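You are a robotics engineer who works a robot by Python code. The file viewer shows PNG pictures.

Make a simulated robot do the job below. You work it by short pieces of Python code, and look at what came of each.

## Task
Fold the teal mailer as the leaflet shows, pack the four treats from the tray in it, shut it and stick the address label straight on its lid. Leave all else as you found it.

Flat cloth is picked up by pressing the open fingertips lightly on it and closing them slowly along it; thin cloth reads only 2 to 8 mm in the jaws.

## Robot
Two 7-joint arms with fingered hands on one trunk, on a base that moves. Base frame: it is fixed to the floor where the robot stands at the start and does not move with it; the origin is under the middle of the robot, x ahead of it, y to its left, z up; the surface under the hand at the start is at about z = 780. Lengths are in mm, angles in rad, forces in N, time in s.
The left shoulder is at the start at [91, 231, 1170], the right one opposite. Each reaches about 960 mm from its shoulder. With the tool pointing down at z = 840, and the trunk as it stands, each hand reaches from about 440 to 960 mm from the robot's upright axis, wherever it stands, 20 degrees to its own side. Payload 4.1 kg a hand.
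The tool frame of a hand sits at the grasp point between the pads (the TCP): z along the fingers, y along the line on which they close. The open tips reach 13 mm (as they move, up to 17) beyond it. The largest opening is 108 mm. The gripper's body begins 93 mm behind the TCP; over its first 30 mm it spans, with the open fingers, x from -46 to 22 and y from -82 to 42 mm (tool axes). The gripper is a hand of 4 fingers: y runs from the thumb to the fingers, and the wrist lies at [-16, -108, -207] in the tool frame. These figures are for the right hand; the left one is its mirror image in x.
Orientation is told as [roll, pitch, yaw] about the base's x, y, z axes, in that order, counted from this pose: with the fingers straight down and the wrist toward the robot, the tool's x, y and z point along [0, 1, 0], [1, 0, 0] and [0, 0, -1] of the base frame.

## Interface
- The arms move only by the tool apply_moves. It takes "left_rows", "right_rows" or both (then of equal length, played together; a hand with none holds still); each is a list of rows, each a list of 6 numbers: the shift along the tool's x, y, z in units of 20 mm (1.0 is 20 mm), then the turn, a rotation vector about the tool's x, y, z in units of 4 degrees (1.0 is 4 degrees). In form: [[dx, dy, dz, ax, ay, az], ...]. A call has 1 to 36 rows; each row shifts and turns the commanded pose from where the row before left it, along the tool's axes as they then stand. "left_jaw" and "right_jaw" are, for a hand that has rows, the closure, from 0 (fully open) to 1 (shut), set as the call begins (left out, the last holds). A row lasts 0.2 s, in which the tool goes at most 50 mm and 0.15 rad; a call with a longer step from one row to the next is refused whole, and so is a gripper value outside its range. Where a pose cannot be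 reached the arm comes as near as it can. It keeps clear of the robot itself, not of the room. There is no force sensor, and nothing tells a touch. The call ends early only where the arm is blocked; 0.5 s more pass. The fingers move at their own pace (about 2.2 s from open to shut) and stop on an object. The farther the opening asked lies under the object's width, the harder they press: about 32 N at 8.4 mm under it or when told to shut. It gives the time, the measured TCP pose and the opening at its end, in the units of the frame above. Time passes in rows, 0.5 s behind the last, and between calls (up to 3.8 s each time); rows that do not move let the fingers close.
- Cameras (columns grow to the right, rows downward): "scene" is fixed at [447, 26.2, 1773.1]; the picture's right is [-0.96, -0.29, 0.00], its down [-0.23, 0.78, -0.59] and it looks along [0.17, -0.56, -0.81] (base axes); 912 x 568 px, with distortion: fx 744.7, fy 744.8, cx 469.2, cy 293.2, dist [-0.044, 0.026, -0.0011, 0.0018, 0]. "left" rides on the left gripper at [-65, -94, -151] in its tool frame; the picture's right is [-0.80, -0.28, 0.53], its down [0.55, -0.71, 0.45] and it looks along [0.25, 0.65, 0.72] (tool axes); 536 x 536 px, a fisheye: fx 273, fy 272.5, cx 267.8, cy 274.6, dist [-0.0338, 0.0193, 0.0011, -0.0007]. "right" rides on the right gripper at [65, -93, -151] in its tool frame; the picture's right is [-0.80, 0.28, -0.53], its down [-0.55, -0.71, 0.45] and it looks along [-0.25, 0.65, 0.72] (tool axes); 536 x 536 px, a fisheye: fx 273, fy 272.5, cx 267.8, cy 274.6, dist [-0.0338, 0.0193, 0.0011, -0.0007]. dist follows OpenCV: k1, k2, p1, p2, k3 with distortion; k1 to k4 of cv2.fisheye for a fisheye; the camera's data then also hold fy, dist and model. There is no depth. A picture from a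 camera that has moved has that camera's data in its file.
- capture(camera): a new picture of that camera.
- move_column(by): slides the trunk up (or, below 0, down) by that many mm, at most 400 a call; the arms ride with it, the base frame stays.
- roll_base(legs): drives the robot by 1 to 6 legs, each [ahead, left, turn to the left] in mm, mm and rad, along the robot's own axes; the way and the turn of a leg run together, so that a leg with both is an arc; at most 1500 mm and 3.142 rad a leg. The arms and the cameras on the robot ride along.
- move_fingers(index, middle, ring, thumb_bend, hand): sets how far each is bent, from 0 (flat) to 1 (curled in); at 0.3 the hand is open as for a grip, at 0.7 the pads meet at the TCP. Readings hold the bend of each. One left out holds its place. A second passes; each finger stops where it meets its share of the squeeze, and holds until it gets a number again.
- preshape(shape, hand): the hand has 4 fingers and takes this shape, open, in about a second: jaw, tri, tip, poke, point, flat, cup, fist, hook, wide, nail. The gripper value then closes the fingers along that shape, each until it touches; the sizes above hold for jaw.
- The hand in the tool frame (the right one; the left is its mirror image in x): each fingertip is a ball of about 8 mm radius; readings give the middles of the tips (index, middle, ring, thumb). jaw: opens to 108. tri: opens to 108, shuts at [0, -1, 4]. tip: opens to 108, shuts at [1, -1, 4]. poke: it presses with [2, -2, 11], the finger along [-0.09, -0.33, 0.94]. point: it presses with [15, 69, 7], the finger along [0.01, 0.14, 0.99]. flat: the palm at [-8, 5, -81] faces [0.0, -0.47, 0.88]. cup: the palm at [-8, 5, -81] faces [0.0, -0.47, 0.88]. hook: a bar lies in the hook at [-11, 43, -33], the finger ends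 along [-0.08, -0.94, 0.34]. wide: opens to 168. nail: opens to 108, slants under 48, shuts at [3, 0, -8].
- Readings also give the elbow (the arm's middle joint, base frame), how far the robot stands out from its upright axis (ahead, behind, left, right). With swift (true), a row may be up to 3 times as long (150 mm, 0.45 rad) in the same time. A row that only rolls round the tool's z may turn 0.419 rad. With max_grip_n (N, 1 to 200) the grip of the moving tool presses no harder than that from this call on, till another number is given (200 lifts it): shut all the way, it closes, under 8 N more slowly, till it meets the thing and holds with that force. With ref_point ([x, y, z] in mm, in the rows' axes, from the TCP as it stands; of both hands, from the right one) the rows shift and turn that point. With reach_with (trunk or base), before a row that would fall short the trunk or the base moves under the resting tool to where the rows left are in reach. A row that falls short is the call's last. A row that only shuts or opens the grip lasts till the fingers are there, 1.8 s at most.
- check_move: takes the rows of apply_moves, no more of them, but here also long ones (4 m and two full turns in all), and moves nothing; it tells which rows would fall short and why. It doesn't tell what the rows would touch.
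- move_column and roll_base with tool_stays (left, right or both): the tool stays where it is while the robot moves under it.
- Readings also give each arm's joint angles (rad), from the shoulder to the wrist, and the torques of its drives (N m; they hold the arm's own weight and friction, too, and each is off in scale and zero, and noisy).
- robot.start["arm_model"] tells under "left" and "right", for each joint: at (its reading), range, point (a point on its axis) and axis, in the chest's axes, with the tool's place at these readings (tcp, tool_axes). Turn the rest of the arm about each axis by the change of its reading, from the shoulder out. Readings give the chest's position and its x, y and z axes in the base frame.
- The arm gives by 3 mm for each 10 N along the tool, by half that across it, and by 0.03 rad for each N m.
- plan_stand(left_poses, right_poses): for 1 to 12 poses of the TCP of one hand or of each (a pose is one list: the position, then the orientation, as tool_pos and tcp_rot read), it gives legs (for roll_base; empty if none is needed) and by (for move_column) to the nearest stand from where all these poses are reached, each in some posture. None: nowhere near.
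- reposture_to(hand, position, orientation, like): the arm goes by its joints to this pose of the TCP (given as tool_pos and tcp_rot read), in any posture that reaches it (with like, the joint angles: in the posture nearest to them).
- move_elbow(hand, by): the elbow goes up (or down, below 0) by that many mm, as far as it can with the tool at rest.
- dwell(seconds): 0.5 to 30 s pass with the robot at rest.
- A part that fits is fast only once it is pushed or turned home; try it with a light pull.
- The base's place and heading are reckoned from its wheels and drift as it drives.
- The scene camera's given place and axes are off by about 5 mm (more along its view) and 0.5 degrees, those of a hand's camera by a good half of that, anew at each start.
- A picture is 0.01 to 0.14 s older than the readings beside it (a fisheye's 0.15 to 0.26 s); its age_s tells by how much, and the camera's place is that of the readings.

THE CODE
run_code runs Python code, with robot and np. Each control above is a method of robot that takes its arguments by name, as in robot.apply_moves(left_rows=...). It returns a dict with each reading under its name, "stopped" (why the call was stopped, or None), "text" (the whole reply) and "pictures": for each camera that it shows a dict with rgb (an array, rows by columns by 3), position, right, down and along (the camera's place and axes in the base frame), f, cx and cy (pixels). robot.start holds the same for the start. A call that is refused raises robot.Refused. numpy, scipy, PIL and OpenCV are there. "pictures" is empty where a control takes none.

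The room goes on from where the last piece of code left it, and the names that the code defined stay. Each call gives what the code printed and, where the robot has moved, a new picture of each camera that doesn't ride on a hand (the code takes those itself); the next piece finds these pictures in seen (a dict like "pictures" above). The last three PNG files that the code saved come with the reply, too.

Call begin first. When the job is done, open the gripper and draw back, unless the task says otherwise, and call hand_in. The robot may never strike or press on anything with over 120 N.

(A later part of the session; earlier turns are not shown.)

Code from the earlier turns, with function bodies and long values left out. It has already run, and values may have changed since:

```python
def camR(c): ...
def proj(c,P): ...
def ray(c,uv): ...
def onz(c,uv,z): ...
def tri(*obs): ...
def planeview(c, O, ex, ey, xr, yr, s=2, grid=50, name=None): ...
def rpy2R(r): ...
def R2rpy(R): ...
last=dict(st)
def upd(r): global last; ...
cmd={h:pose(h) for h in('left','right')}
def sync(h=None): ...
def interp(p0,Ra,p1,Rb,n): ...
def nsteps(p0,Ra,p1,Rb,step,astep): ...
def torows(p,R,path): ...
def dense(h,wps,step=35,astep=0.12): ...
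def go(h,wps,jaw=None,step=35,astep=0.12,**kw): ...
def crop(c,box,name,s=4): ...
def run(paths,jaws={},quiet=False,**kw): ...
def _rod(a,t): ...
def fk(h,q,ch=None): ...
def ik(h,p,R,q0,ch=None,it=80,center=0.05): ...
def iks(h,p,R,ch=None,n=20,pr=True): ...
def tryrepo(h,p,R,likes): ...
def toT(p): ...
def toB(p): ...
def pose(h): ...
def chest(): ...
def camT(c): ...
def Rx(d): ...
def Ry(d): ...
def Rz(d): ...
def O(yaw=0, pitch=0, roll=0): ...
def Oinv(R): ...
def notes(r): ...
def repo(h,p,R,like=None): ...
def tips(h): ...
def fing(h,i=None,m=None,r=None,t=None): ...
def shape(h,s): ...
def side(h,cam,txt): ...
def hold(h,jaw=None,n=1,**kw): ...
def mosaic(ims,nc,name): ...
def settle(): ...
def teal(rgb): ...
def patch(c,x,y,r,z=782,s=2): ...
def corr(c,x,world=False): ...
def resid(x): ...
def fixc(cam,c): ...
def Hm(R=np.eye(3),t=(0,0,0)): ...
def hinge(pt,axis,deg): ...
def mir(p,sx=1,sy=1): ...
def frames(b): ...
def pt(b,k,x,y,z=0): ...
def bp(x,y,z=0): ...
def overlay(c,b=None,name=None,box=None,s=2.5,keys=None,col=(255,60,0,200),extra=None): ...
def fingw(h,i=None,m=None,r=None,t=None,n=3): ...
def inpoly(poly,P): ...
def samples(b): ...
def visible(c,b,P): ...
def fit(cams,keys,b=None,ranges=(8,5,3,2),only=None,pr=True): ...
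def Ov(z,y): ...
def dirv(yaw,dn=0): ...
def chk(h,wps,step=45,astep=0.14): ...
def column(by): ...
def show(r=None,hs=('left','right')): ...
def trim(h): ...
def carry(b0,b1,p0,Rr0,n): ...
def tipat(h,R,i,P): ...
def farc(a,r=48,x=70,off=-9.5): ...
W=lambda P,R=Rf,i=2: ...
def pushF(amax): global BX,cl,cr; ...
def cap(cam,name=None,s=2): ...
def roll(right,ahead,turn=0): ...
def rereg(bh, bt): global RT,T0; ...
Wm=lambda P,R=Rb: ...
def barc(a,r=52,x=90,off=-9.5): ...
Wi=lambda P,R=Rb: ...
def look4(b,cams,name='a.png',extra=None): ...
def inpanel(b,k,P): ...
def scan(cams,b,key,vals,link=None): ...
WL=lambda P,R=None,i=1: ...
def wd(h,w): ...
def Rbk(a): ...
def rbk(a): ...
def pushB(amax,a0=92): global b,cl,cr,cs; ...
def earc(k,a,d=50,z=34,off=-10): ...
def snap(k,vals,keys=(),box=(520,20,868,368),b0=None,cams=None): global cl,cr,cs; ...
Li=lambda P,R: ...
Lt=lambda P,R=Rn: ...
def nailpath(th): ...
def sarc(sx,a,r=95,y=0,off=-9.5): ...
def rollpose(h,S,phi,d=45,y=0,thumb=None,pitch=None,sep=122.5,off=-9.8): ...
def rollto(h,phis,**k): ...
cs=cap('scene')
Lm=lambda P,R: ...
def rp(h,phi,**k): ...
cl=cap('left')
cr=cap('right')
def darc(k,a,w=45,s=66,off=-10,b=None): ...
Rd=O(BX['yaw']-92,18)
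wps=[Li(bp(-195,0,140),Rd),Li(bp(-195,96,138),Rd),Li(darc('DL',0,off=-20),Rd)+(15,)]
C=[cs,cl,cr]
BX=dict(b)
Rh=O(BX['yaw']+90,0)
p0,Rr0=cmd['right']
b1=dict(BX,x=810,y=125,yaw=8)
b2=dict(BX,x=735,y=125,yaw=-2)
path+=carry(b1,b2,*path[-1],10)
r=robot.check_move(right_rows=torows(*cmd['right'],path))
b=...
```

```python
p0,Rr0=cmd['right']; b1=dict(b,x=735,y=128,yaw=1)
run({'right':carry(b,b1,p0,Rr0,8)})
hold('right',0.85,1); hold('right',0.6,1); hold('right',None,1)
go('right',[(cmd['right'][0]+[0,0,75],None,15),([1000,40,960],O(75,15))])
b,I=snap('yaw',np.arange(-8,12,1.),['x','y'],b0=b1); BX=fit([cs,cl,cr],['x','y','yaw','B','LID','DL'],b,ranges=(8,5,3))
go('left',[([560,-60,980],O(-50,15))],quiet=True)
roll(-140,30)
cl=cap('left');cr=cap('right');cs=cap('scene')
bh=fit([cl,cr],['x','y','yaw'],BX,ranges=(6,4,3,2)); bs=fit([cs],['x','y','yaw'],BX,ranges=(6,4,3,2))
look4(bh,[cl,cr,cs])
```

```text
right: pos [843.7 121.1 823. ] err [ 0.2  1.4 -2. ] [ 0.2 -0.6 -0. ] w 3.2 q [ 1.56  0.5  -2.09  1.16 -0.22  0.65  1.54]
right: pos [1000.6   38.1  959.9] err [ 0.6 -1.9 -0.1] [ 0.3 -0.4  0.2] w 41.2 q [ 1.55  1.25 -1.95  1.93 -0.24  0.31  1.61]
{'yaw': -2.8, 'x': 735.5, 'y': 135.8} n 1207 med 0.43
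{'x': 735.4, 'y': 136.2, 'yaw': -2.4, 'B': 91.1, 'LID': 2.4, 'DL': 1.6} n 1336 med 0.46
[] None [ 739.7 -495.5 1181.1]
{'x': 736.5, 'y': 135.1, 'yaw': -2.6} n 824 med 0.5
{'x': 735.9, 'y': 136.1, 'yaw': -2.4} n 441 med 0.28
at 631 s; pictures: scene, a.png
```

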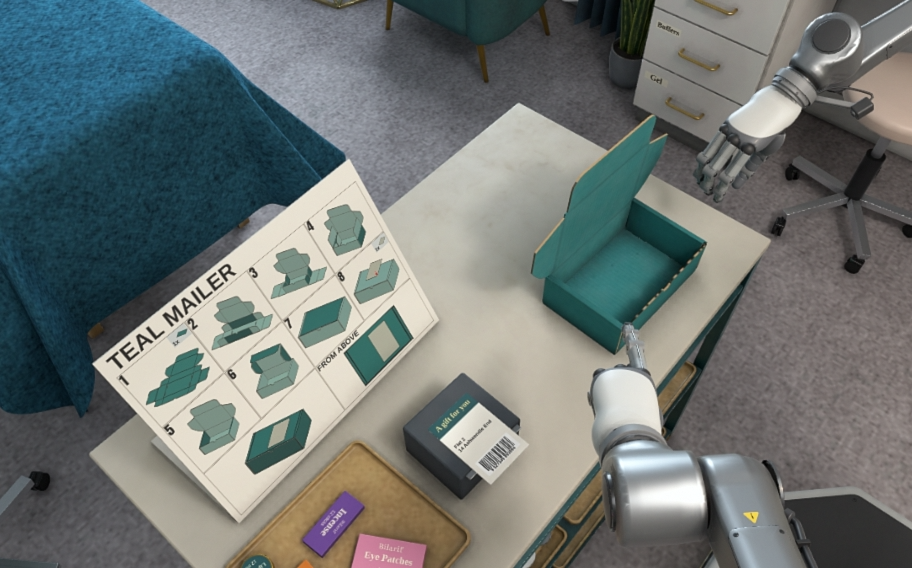

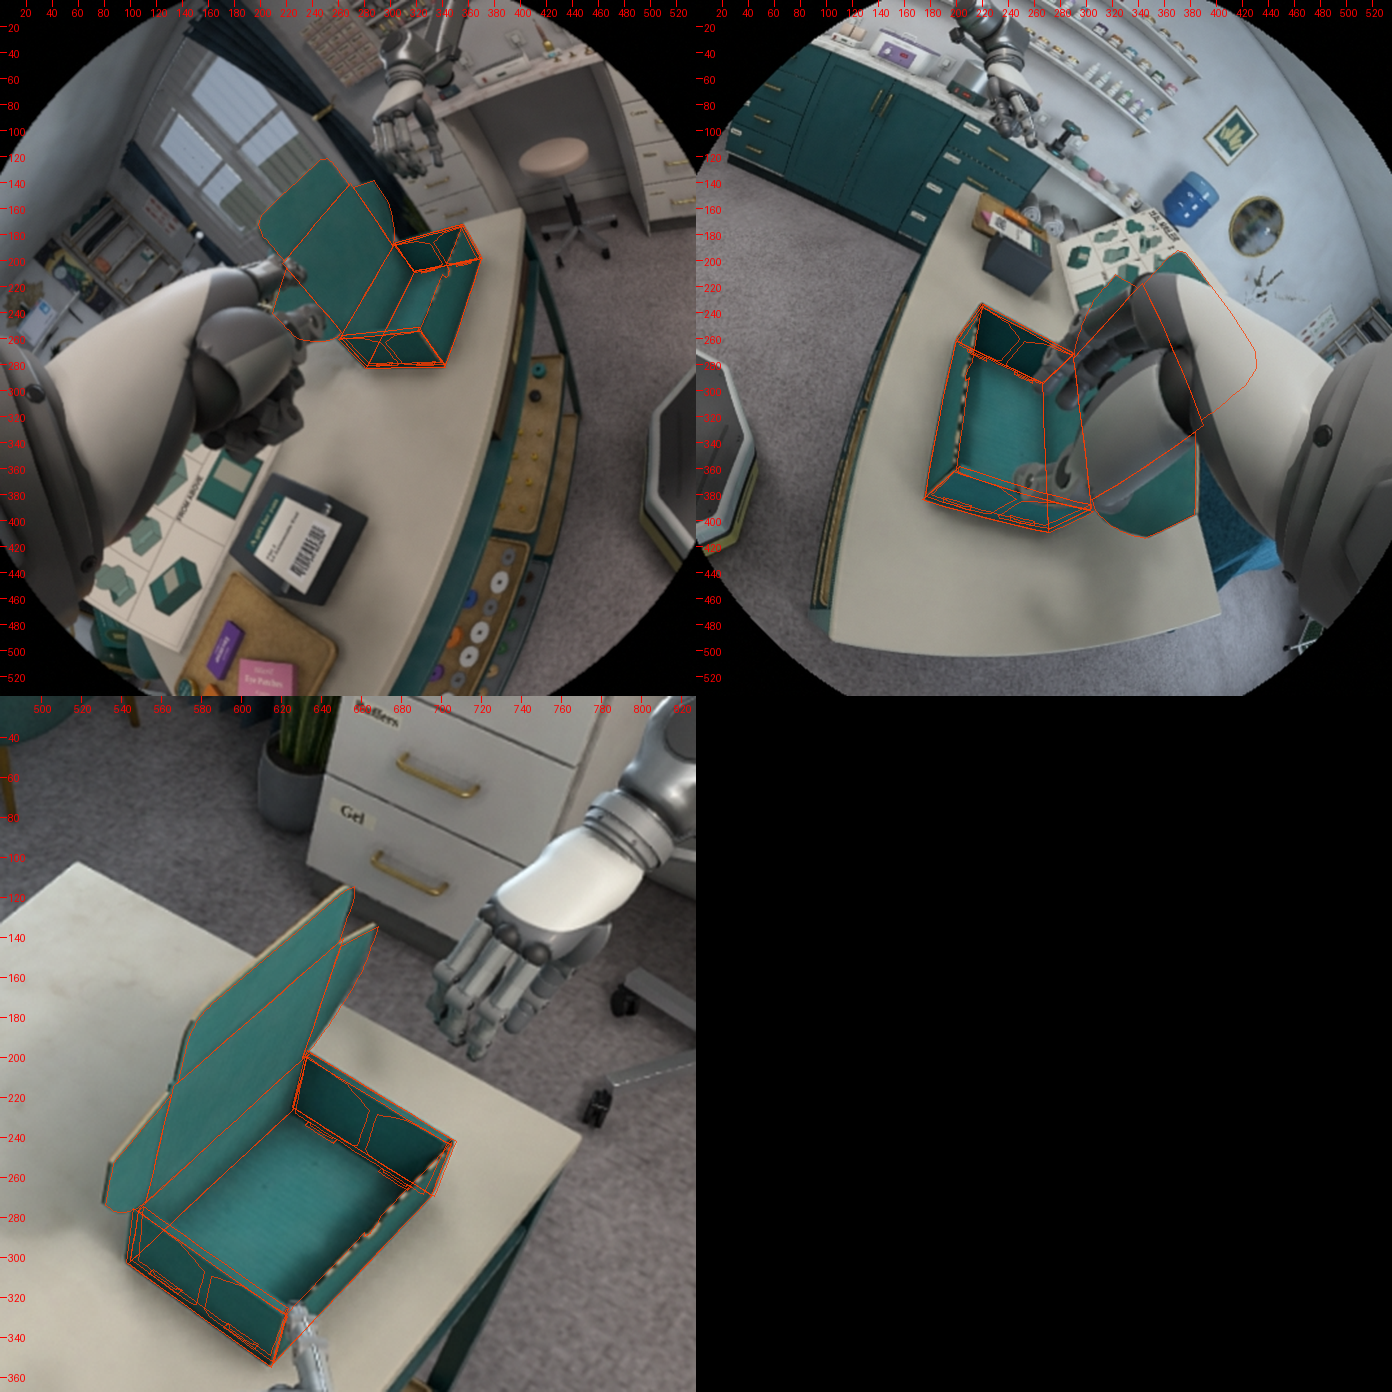

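```python
BX=dict(bh,B=90,LID=3.3)
go('right',[(bp(130,-30,150),O(78,0))])
fingw('right',0.14,0.17,0.1,0.1); settle(); PT=np.array(last['right_fingertips']); print(PT)
def padpin(h,yaw,cx=0,cy=0,depth=7):
    Tt=np.array(last[h+'_fingertips']); f=Tt[:3][np.argmax(Tt[:3,2])]; t=Tt[3]
    pit=np.degrees(np.arctan2(f[2]-t[2],f[1]-t[1])); Rr=O(BX['yaw']+yaw,pit); mid=(Tt[1]+t)/2; mid[2]=(f[2]+t[2])/2
    P=lambda z: bp(cx,cy,z)-Rr@mid
    go(h,[(P(110),Rr),(P(35),Rr)]); trim(h); print([inpanel(BX,'base',t).round() for t in tips(h)])
    go(h,[(P(9.3-depth),Rr)],step=8); print([inpanel(BX,'base',t).round() for t in tips(h)],last[h+'_joint torques'])
padpin('right',80,0,-8,9)
b,I=snap('LID',np.arange(-10,20,1.5),['x','y','yaw'])
mosaic(I,2,'a.png')
```

```text
right: pos [862.2 102.7 932.7] err [-2.9  3.4  0.7] [0.2 0.3 0.1] w 41.2 q [ 1.78  1.03 -2.21  1.72 -0.3   0.42  1.77]
[0.14, 0.17, 0.1, 0.19] [[10.0, 86.5, -9.7], [-11.1, 86.8, -0.8], [-32.7, 93.0, -14.5], [-9.2, -77.7, -4.8]]
[[ 10.   86.5  -9.7]
 [-11.1  86.8  -0.8]
 [-32.7  93.  -14.5]
 [ -9.2 -77.7  -4.8]]
right: pos [737.1 116.7 816.7] err [-1.2  0.5  2.6] [-0.1 -0.1  0.2] w 150.4 q [ 1.57  0.67 -2.13  1.51 -0.23  0.23  1.77]
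[array([-85., -11.,  43.]), array([-81.,  10.,  34.]), array([-83.,  32.,  48.]), array([ 80., -22.,  35.])]
right: pos [737.3 116.9 784.3] err [-1.   0.7  4.9] [ 0.4  0.1 -0.5] w 152.2 q [ 1.5   0.64 -2.12  1.47 -0.23  0.2   1.73]
[array([-85., -12.,  14.]), array([-82.,   8.,   6.]), array([-83.,  31.,  20.]), array([ 82., -23.,   7.])] [15.52, 4.97, 1.3, -0.12, -0.33, 0.09, -0.09]
{'LID': 4.0, 'x': 736.2, 'y': 136.4, 'yaw': -2.5} n 1137 med 0.5
at 640 s; pictures: scene, a.png
```

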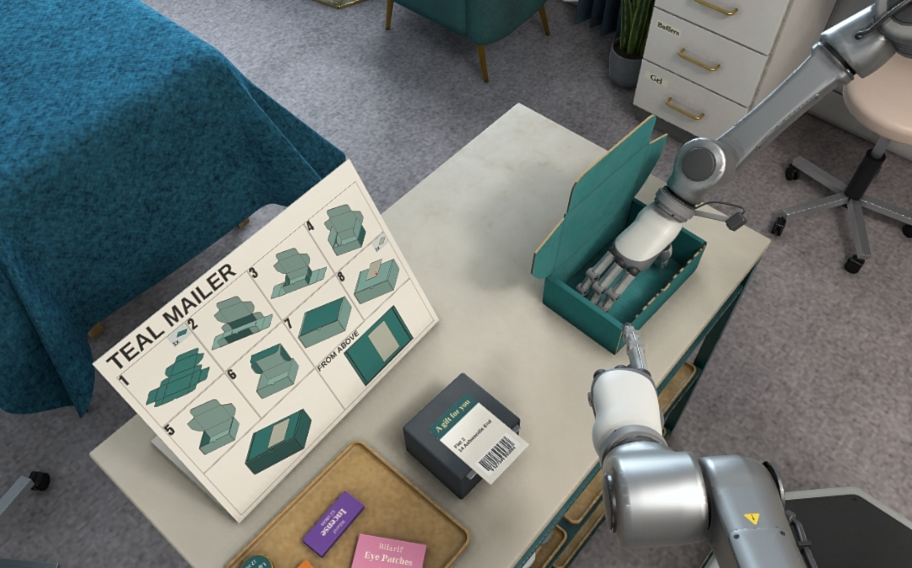

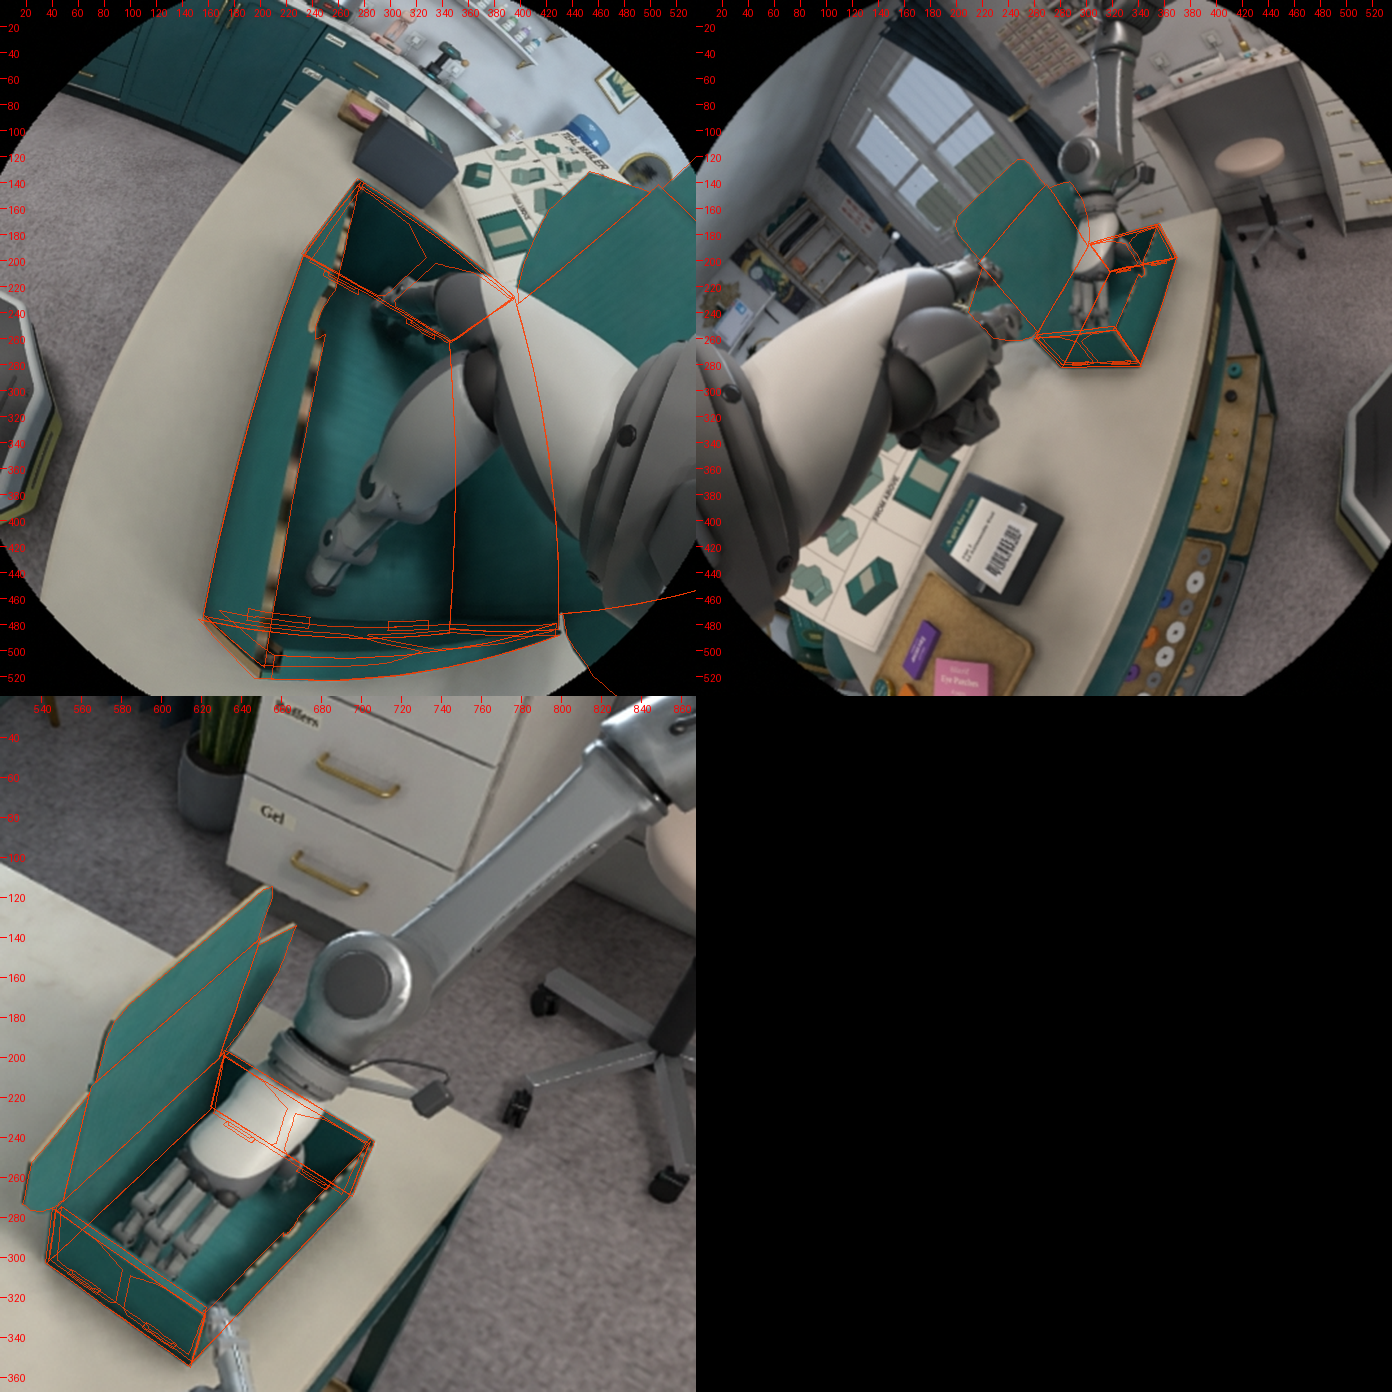

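```python
BX=dict(b)
def lam(th,g=20): return g*min(th,40)/40*np.cos(np.radians(th))
def dpos(k,a,w=47,s=64,off=-10,g=20): return darc(k,a,w,s,off,b=dict(BX,LID=BX['LID']+lam(a,g)))
def meas(k,kv,lv,extra=()):
    global cl,cr,cs
    settle(); cs=cap('scene'); cl=cap('left'); cr=cap('right'); C=[cs,cl,cr]
    b=dict(BX,**{k:float(np.mean(kv))}); b=scan(C,b,'LID',lv); b=scan(C,b,k,kv); b=fit(C,[k,'LID','x','y','yaw']+list(extra),b,ranges=(4,3,2))
    h='left' if k=='DL' else 'right'; print('tip in flap',inpanel(b,k,tips(h)[0]).round(1))
    return b,[overlay(cl if h=='left' else cr,b,None,None,1.3),overlay(cs,b,None,(480,60,760,340),2.485)]
Rd=O(-86,18)
wps=[Li(bp(-205,0,170),Rd),Li(bp(-200,92,138),Rd),Li(darc('DL',0,w=48,s=64,off=-20),Rd)+(15,)]
r=chk('left',wps+[Li(dpos('DL',a),Rd) for a in range(0,130,20)])
if 'every row' in r['text']:
    go('left',wps); trim('left')
    go('left',[Li(dpos('DL',a,w=49),Rd) for a in range(0,41,5)])
    b,I=meas('DL',np.arange(10,70,3),np.arange(0,35,1.5))
    mosaic(I,2,'a.png')
```

```text
19 every row is in reach
left fingertips at the last pose, as now bent (base frame): [[487.0, -678.0, 923.0], [549.0, -575.0, 923.0], [565.0, -577.0, 928.0], [502.0, -632.0, 912.0]]
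left: pos [495.9 234.9 864.5] err [-1.4 -0.4  1.8] [ 0.   0.2 -0.1] w 35.1 q [ 1.08  0.81 -0.9   0.97  2.21 -1.26 -1.38]
left: pos [499.7 177.5 851.9] err [0.8 1.4 1.9] [-0.2 -0.4  0.7] w 36.0 q [ 0.95  0.97 -0.93  1.33  2.23 -1.09 -1.28]
{'DL': 40.1, 'LID': 12.4, 'x': 736.3, 'y': 135.6, 'yaw': -2.5} n 1222 med 0.49
tip in flap [-152.4  206.3   -8.5]
at 647 s; pictures: scene, a.png
```

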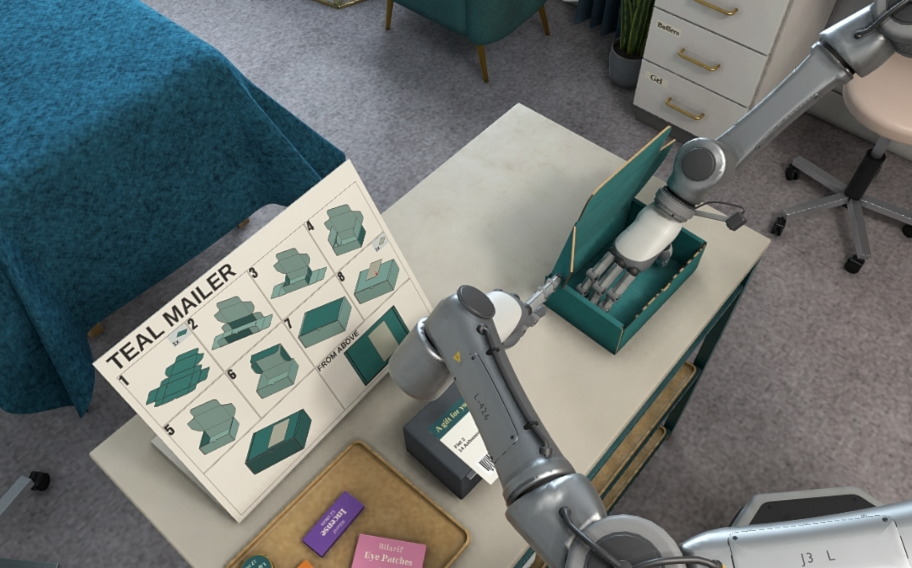

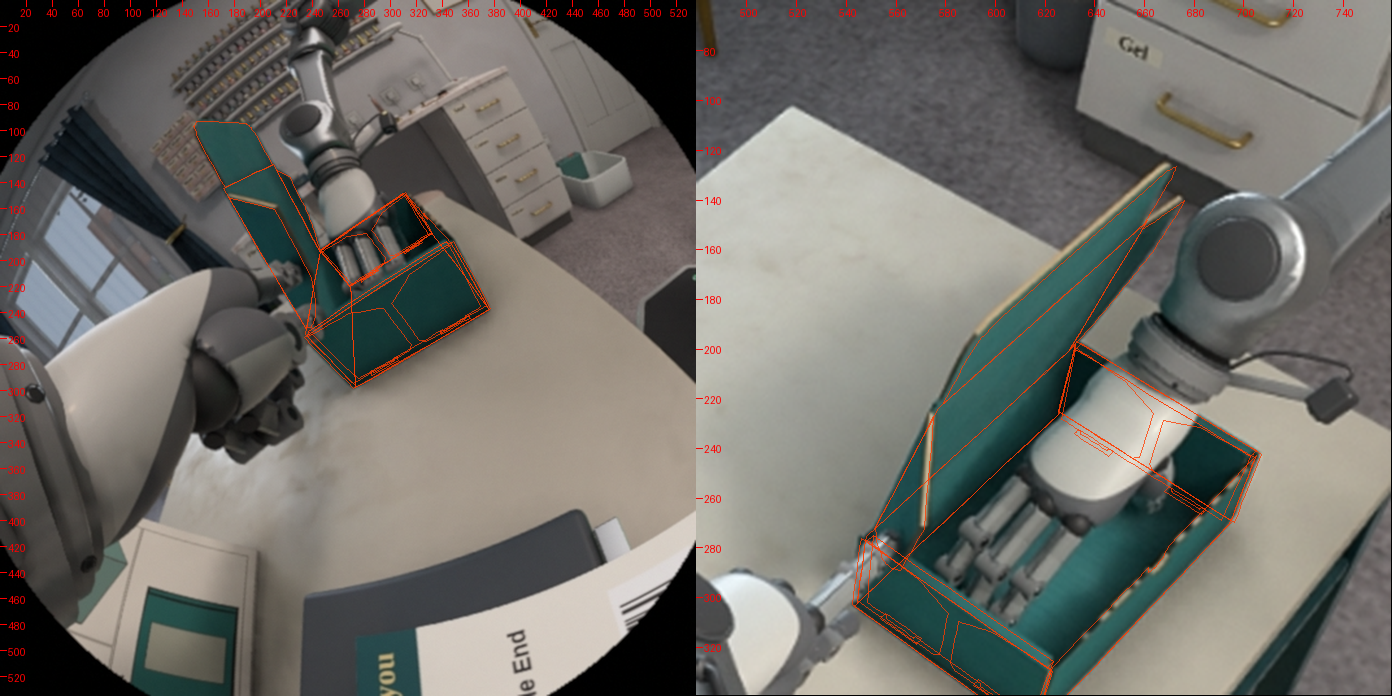

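```python
go('left',[Li(dpos('DL',a,w=46,g=15),Rd) for a in range(46,91,6)])
b,I=meas('DL',np.arange(66,110,3),np.arange(-10,20,1.5))
go('left',[Li(dpos('DL',a,w=45,g=12),Rd) for a in range(94,119,6)])
b,I2=meas('DL',np.arange(100,135,2),np.arange(-15,15,1.5))
mosaic(I+I2,2,'a.png')
```

```text
left: pos [532.1 166.3 858.4] err [ 1.2 -1.5  0.7] [ 0.1 -0.2  0. ] w 42.3 q [ 0.97  0.98 -0.97  1.43  2.21 -1.01 -1.21]
{'DL': 90.2, 'LID': 2.1, 'x': 736.2, 'y': 135.7, 'yaw': -2.4} n 1124 med 0.53
tip in flap [-159.3  212.7   -9.3]
left: pos [556.  175.3 862.4] err [ 0.9  0.6 -0.3] [ 0.2 -0.2 -0.2] w 42.5 q [ 1.    0.94 -0.97  1.43  2.18 -0.99 -1.17]
{'DL': 120.4, 'LID': -7.8, 'x': 736.2, 'y': 135.8, 'yaw': -2.4} n 1055 med 0.75
tip in flap [-155.   212.7  -12.9]
at 653 s; pictures: scene, a.png
```

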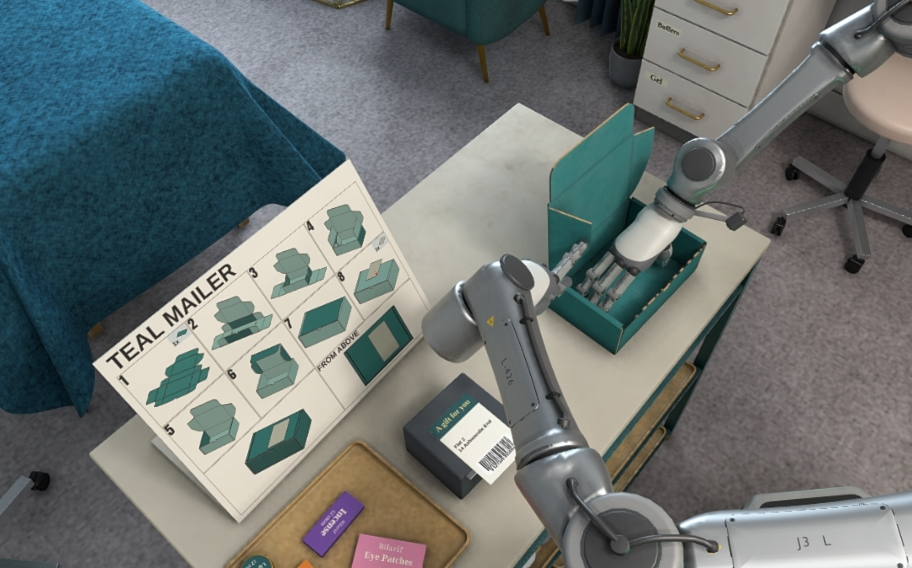

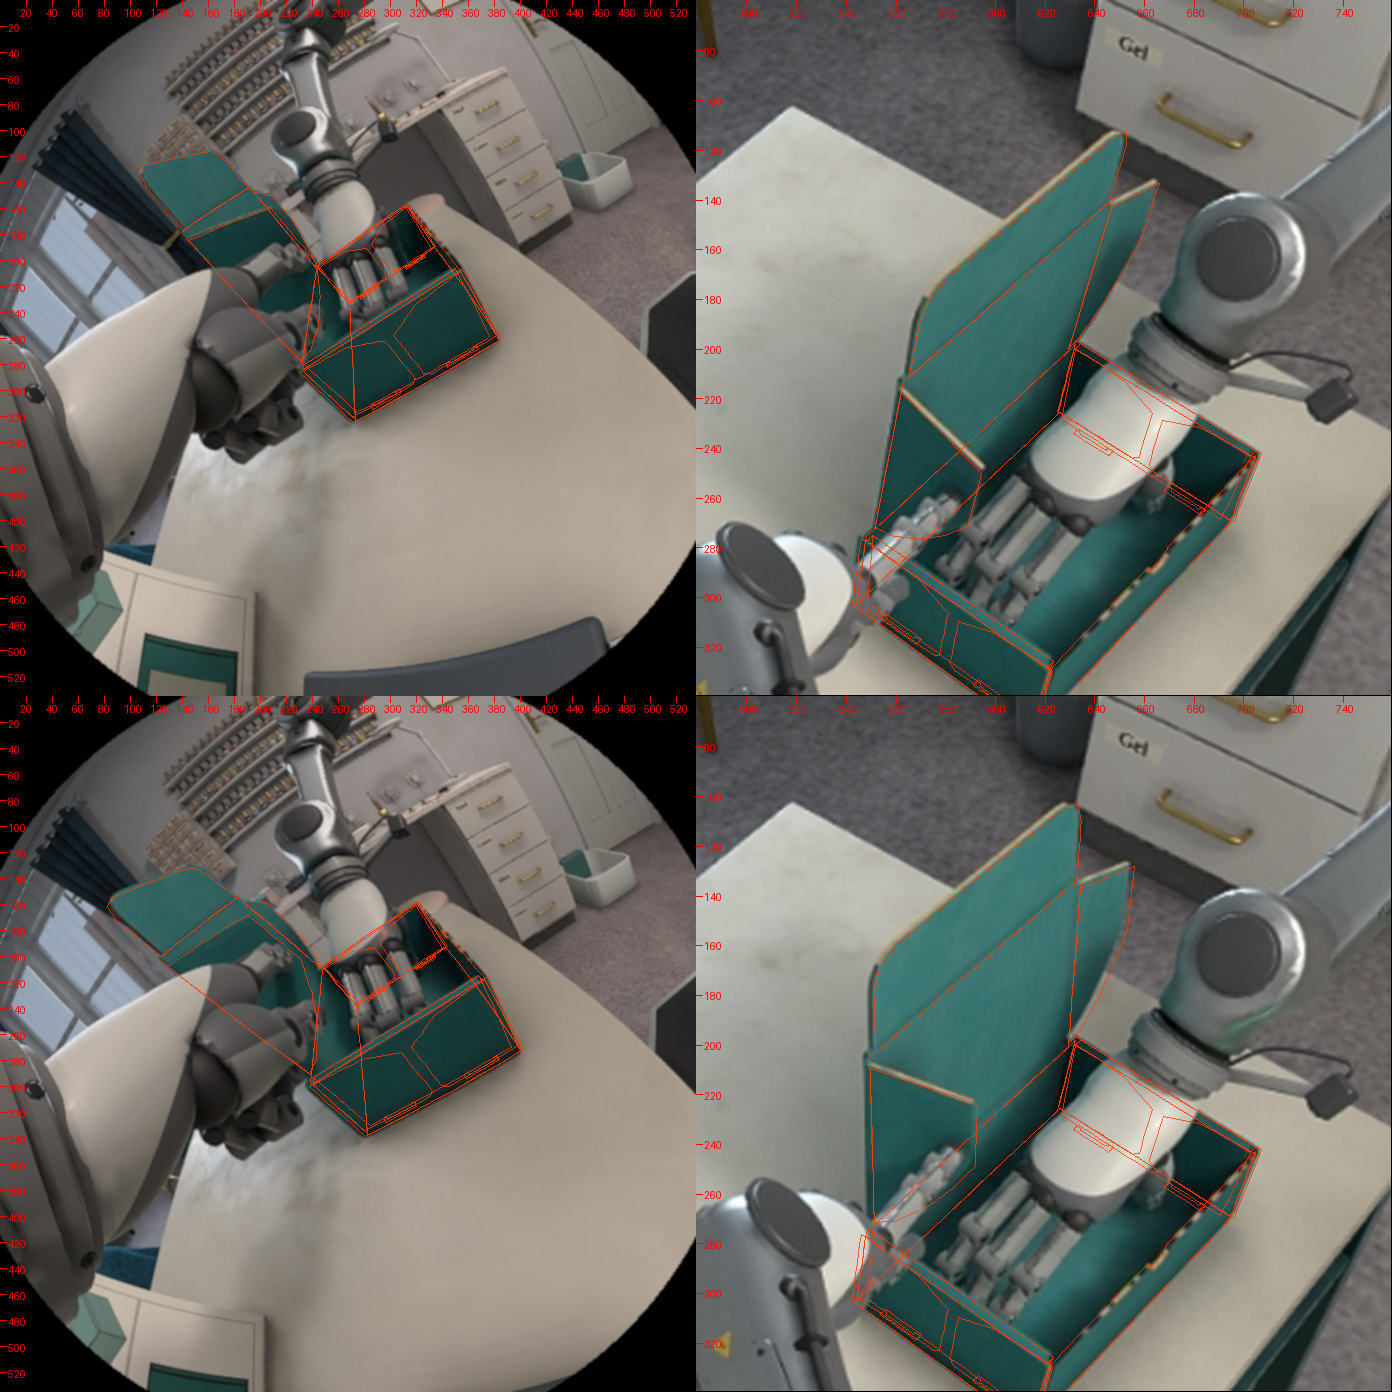

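```python
go('left',[Li(dpos('DL',a,w=43,g=8),Rd) for a in range(112,85,-6)]+[Li(bp(-165,25,137),Rd)+(10,)])
b,I=meas('DL',np.arange(66,110,2),np.arange(-10,20,1.5),['B'])
mosaic(I,2,'a.png')
```

```text
left: pos [480.  173.5 860.5] err [-0.2 -1.  -2.3] [ 0.1 -0.3 -0. ] w 35.9 q [ 0.95  1.   -0.9   1.32  2.24 -1.13 -1.3 ]
{'DL': 76.7, 'LID': 2.1, 'x': 736.2, 'y': 135.8, 'yaw': -2.5, 'B': 82.8} n 1255 med 0.51
tip in flap [-178.   202.4  -47.1]
at 657 s; pictures: scene, a.png
```

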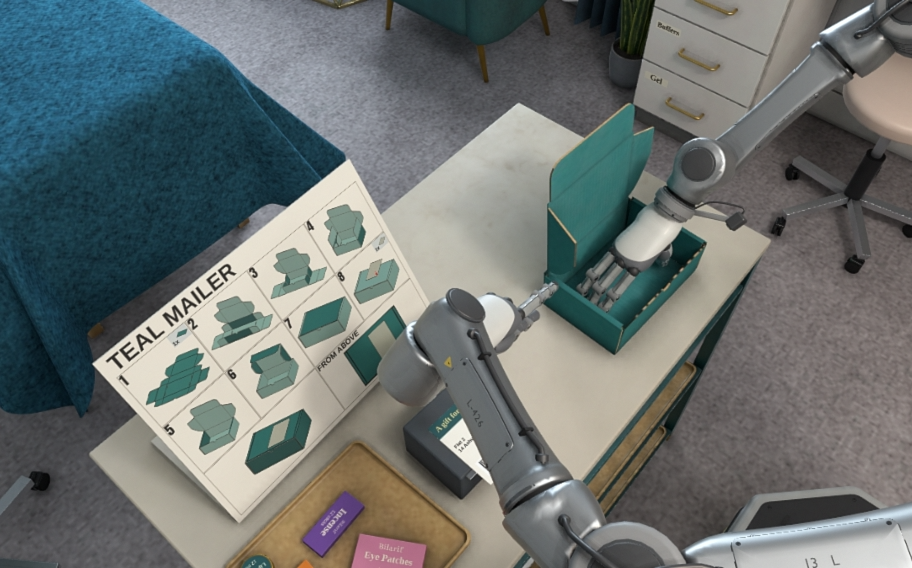

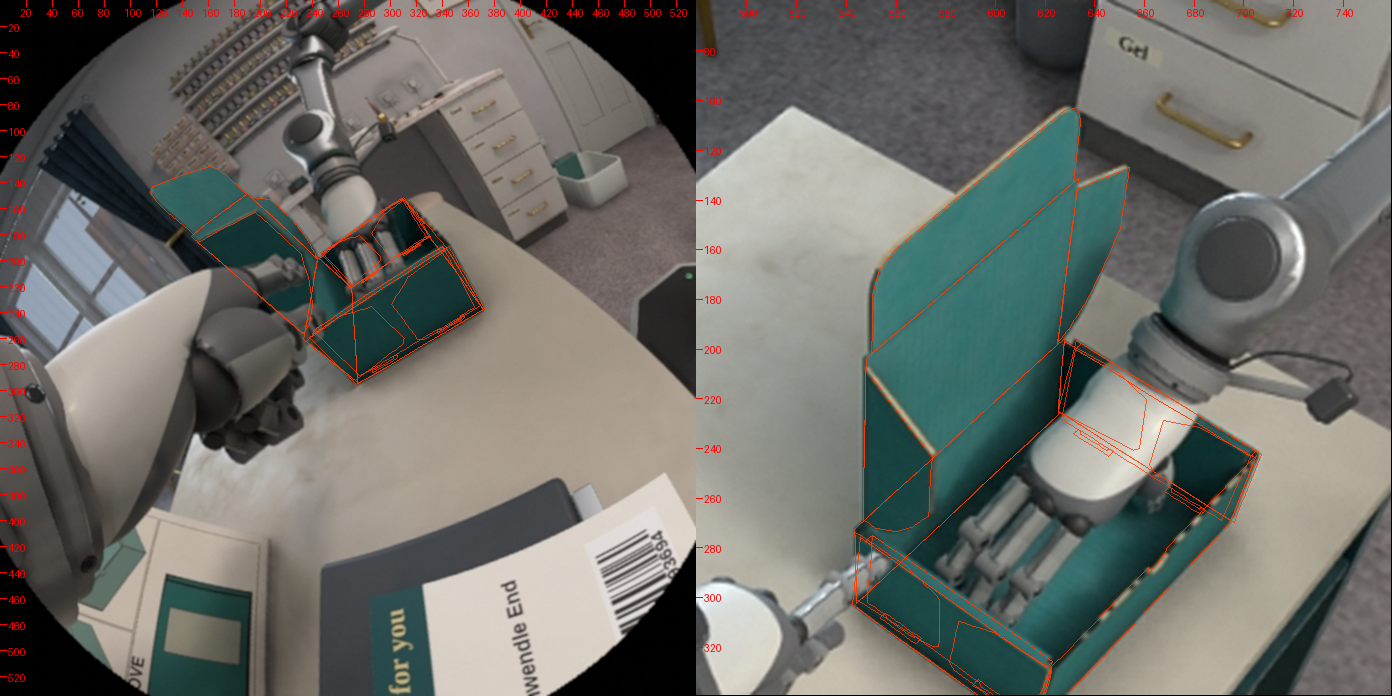

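```python
BX=dict(b)
go('left',[Li(dpos('DL',76,w=45,g=0,off=-18),Rd)+(12,)]+[Li(dpos('DL',a,w=45,g=8),Rd) for a in range(80,129,6)])
b,I=meas('DL',np.arange(110,145,2),np.arange(-15,15,1.5),['B'])
go('left',[Li(dpos('DL',a,w=43,g=5),Rd) for a in range(122,88,-6)]+[Li(bp(-165,25,137),Rd)+(10,)])
b,I2=meas('DL',np.arange(66,110,2),np.arange(-10,20,1.5),['B'])
mosaic(I+I2,2,'a.png')
```

```text
left: pos [563.8 196.3 867.3] err [0.1 0.5 0.1] [ 0.3 -0.5 -0.1] w 37.7 q [ 1.03  0.88 -0.98  1.33  2.19 -1.03 -1.19]
{'DL': 129.8, 'LID': -1.5, 'x': 736.4, 'y': 135.9, 'yaw': -2.6, 'B': 82.7} n 1213 med 0.49
tip in flap [-153.4  216.7  -11. ]
left: pos [481.  173.5 860.4] err [ 0.7 -0.7 -2.4] [ 0.1 -0.2 -0. ] w 34.8 q [ 0.94  1.   -0.9   1.32  2.24 -1.13 -1.3 ]
{'DL': 92.4, 'LID': 1.3, 'x': 736.3, 'y': 135.8, 'yaw': -2.6, 'B': 82.8} n 1281 med 0.48
tip in flap [-162.3  200.3  -65.8]
at 665 s; pictures: scene, a.png
```

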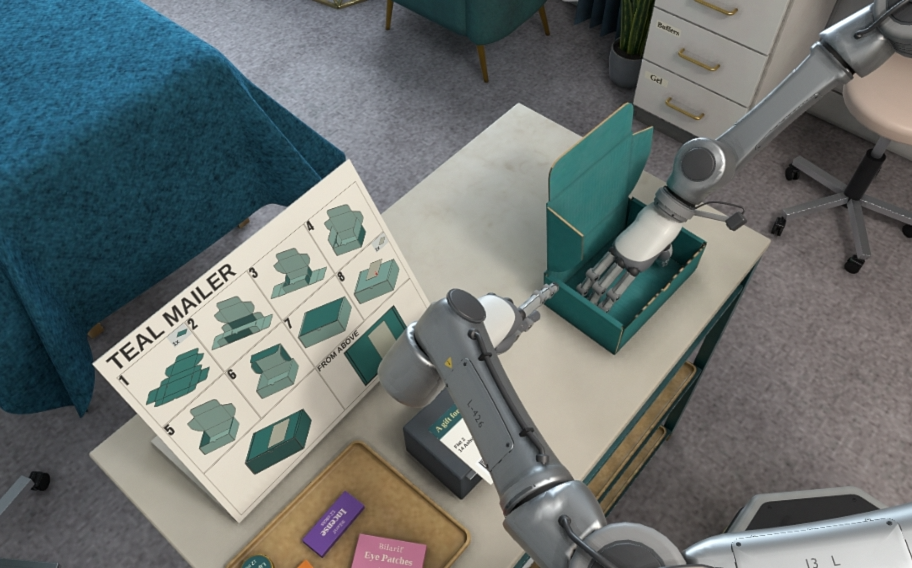

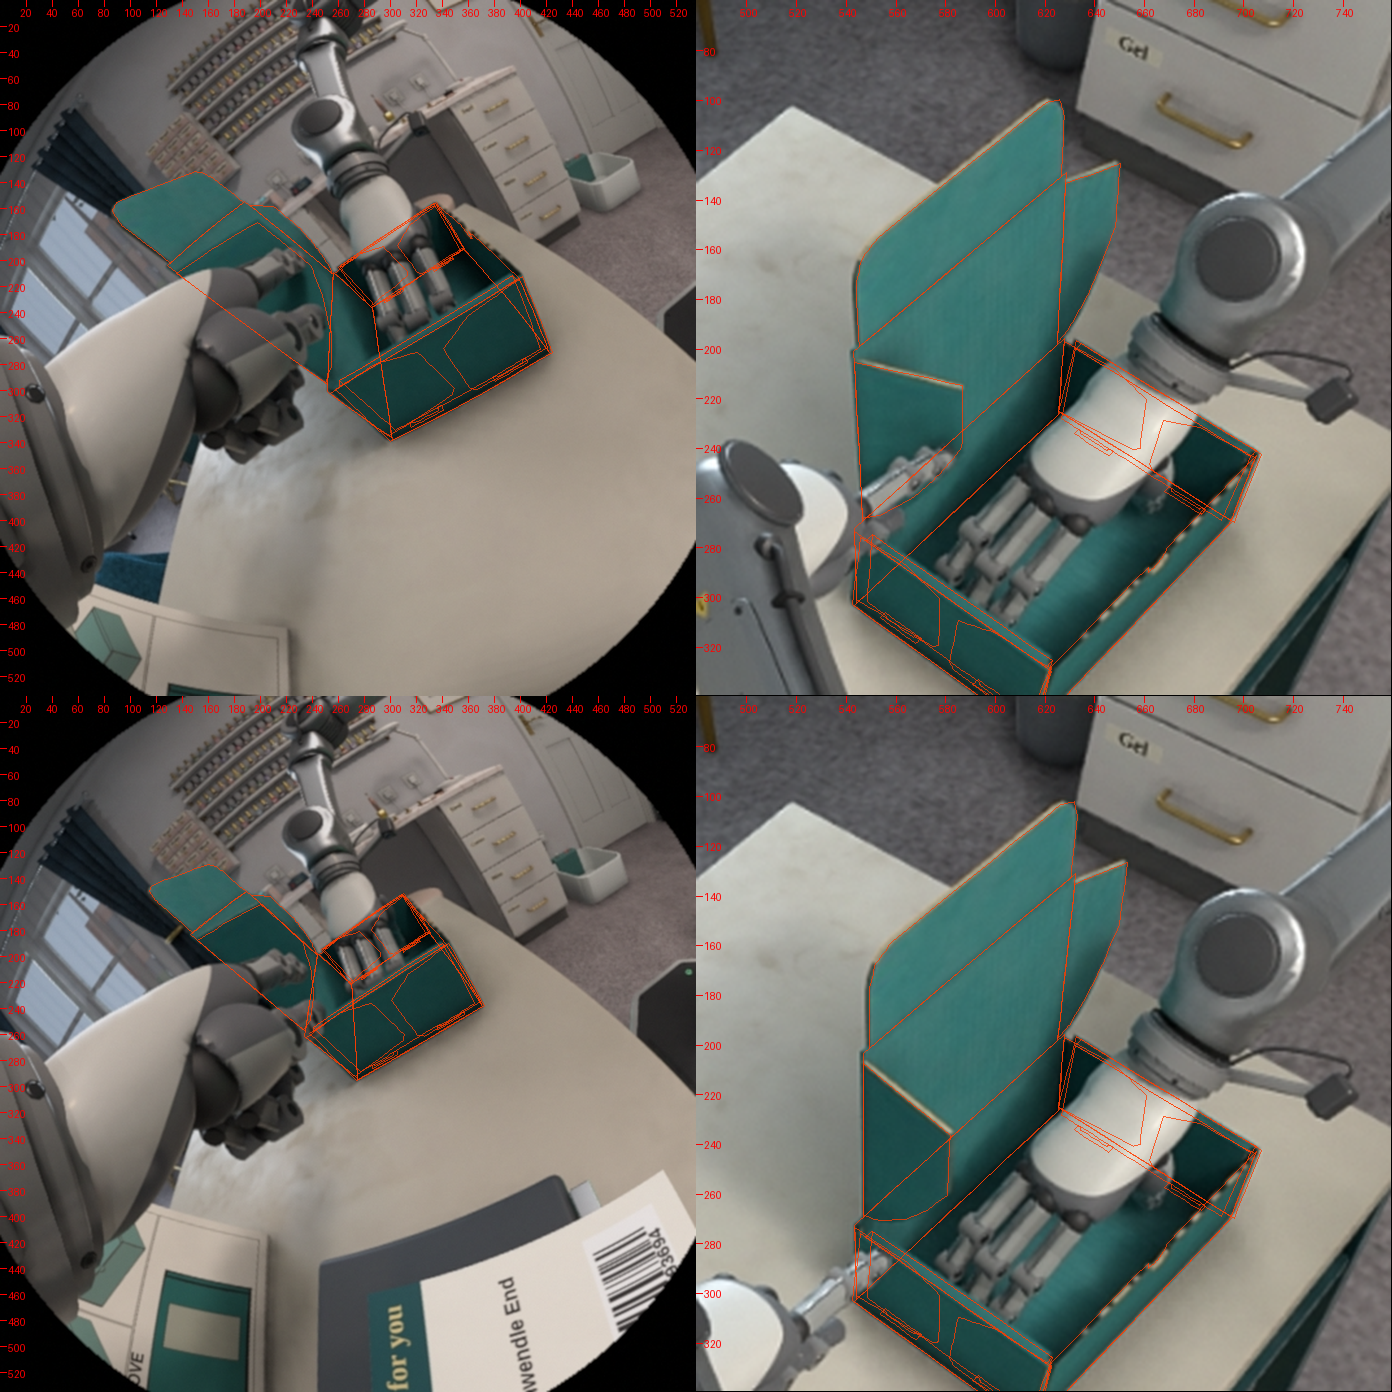

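```python
BX=dict(b)
go('left',[Li(bp(-200,-20,150),Rd),(bp(-230,-80,170),O(-70,0))])
go('right',[(cmd['right'][0]+[0,0,25],None,10),(cmd['right'][0]+[0,-10,115],None),(bp(280,-30,140),O(84,15))])
shape('right','flat'); settle(); fingw('right',0,1,1,None,n=4); settle(); FT=np.array(last['right_fingertips']); print(FT)
shape('left','jaw'); fingw('left',0.14,0.17,0.1,0.1); settle()
go('left',[(bp(-60,-70,130),O(-72,0))],quiet=True)
padpin('left',-70,0,-10,9)
b,I=snap('LID',np.arange(-10,20,1.5),['x','y','yaw','DL','B'])
mosaic(I,2,'a.png')
```

```text
left: pos [503.8  65.  950.2] err [ 0.9 -1.3 -1.8] [ 0.5 -0.3  0.3] w 34.8 q [ 1.13  1.37 -1.18  2.13  1.73 -0.8  -0.29]
right: pos [1014.1   95.1  917.9] err [-0.6  1.9 -4.1] [ 0.3  0.3 -0.1] w 149.3 q [ 1.35  1.34 -1.87  1.57 -0.17  0.81  1.25]
[0.0, 0.92, 0.95, 0.76] [[12.5, 106.5, -29.9], [-10.3, -20.0, -45.5], [-26.0, -20.1, -57.6], [13.8, 52.7, -30.5]]
[[ 12.5 106.5 -29.9]
 [-10.1 -16.1 -54.3]
 [-26.  -15.  -64.2]
 [ 13.8  52.7 -30.5]]
[0.14, 0.17, 0.1, 0.19] [[-12.1, 86.4, -8.8], [10.2, 87.5, -1.4], [32.5, 93.4, -13.7], [9.8, -78.2, -4.7]]
left: pos [734.5 118.  812.6] err [ 0.1  3.  -1.3] [ 0.1 -0.3  0.2] w 150.0 q [ 1.12  0.73 -1.35  1.8   1.22 -0.72  0.06]
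[array([84., -3., 43.]), array([77., 18., 35.]), array([75., 41., 48.]), array([-78., -40.,  36.])]
left: pos [736.  115.  785.1] err [1.6 0.1 5.9] [ 0.1 -0.1  0.1] w 151.3 q [ 1.09  0.7  -1.38  1.76  1.18 -0.68  0.04]
[array([86., -3., 14.]), array([79., 18.,  7.]), array([77., 42., 19.]), array([-77., -38.,   7.])] [16.93, 7.37, 6.06, 0.21, -0.64, -0.7, -0.2]
{'LID': 0.8, 'x': 735.0, 'y': 135.6, 'yaw': -2.5, 'DL': 92.8, 'B': 83.3} n 1079 med 0.55
at 689 s; pictures: scene, a.png
```

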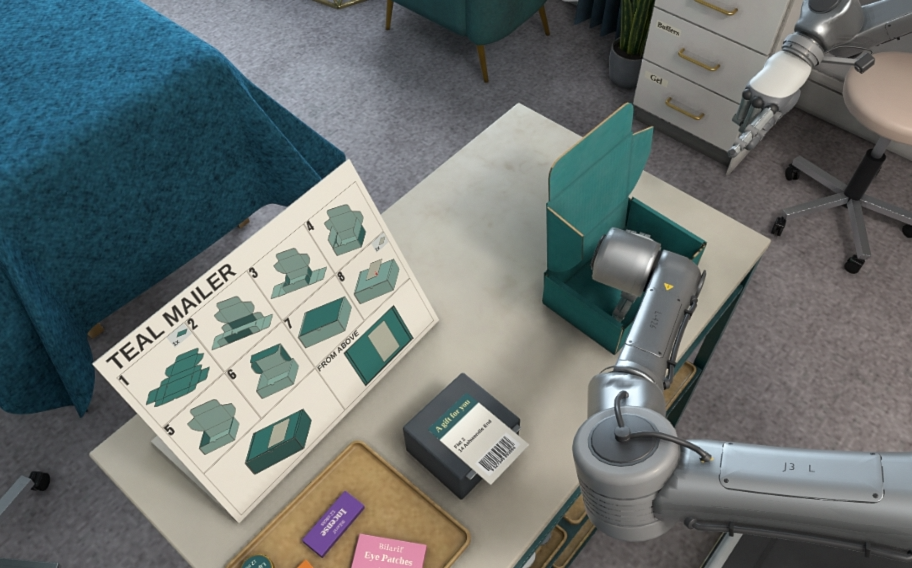

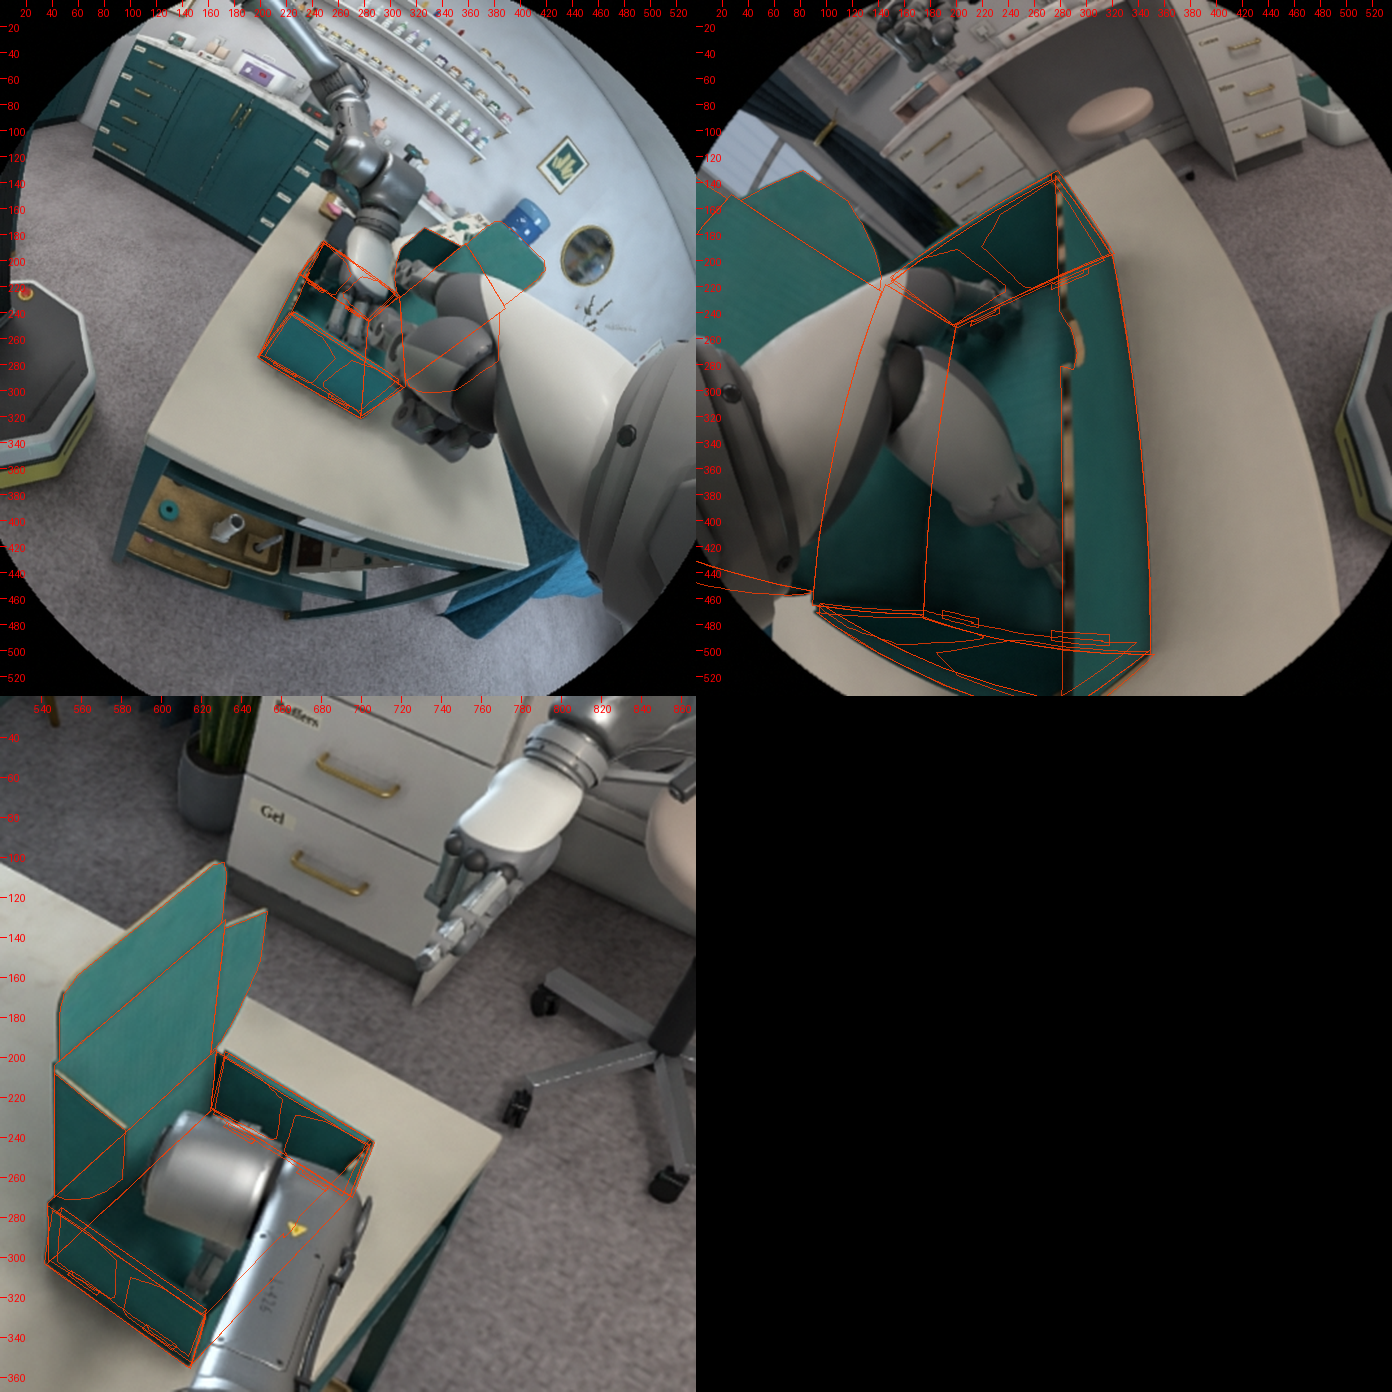

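```python
import inspect
BX=dict(b); print(BX)
show()
print(FT)
cs=cap('scene','s.png')
```

```text
<lambda> (P, R=array([[-0.        , -0.8480481 , -0.52991926],
       [-1.        ,  0.        ,  0.        ],
       [ 0.        ,  0.52991926, -0.8480481 ]]))
{'x': 735.0469357814432, 'y': 135.57206897326347, 'z': 782, 'yaw': -2.498894337513716, 'pit': 0, 'rol': 0, 'F': 90.28240129805631, 'B': 83.25580816552181, 'LID': 0.7912646606363402, 'TK': 0.0, 'FL': 90, 'FR': 90, 'BL': 90, 'BR': 90, 'SL': 90, 'SR': 89.84472665665724, 'TL': 90, 'TR': 90, 'IL': 90, 'IR': 90, 'DL': 92.77608019417067, 'DR': 0}
left: pos [735.7 114.7 785.5] err [ 1.3 -0.2  6.3] [ 0.3 -0.2 -0.2] w 150.1 q [ 1.09  0.7  -1.38  1.76  1.18 -0.68  0.04]
right: pos [1014.8   94.6  918.2] err [ 0.2  1.4 -3.8] [ 0.3  0.1 -0.1] w 38.6 q [ 1.35  1.34 -1.87  1.57 -0.18  0.81  1.25]
[[ 12.5 106.5 -29.9]
 [-10.1 -16.1 -54.3]
 [-26.  -15.  -64.2]
 [ 13.8  52.7 -30.5]]
at 689 s; pictures: s.png
```

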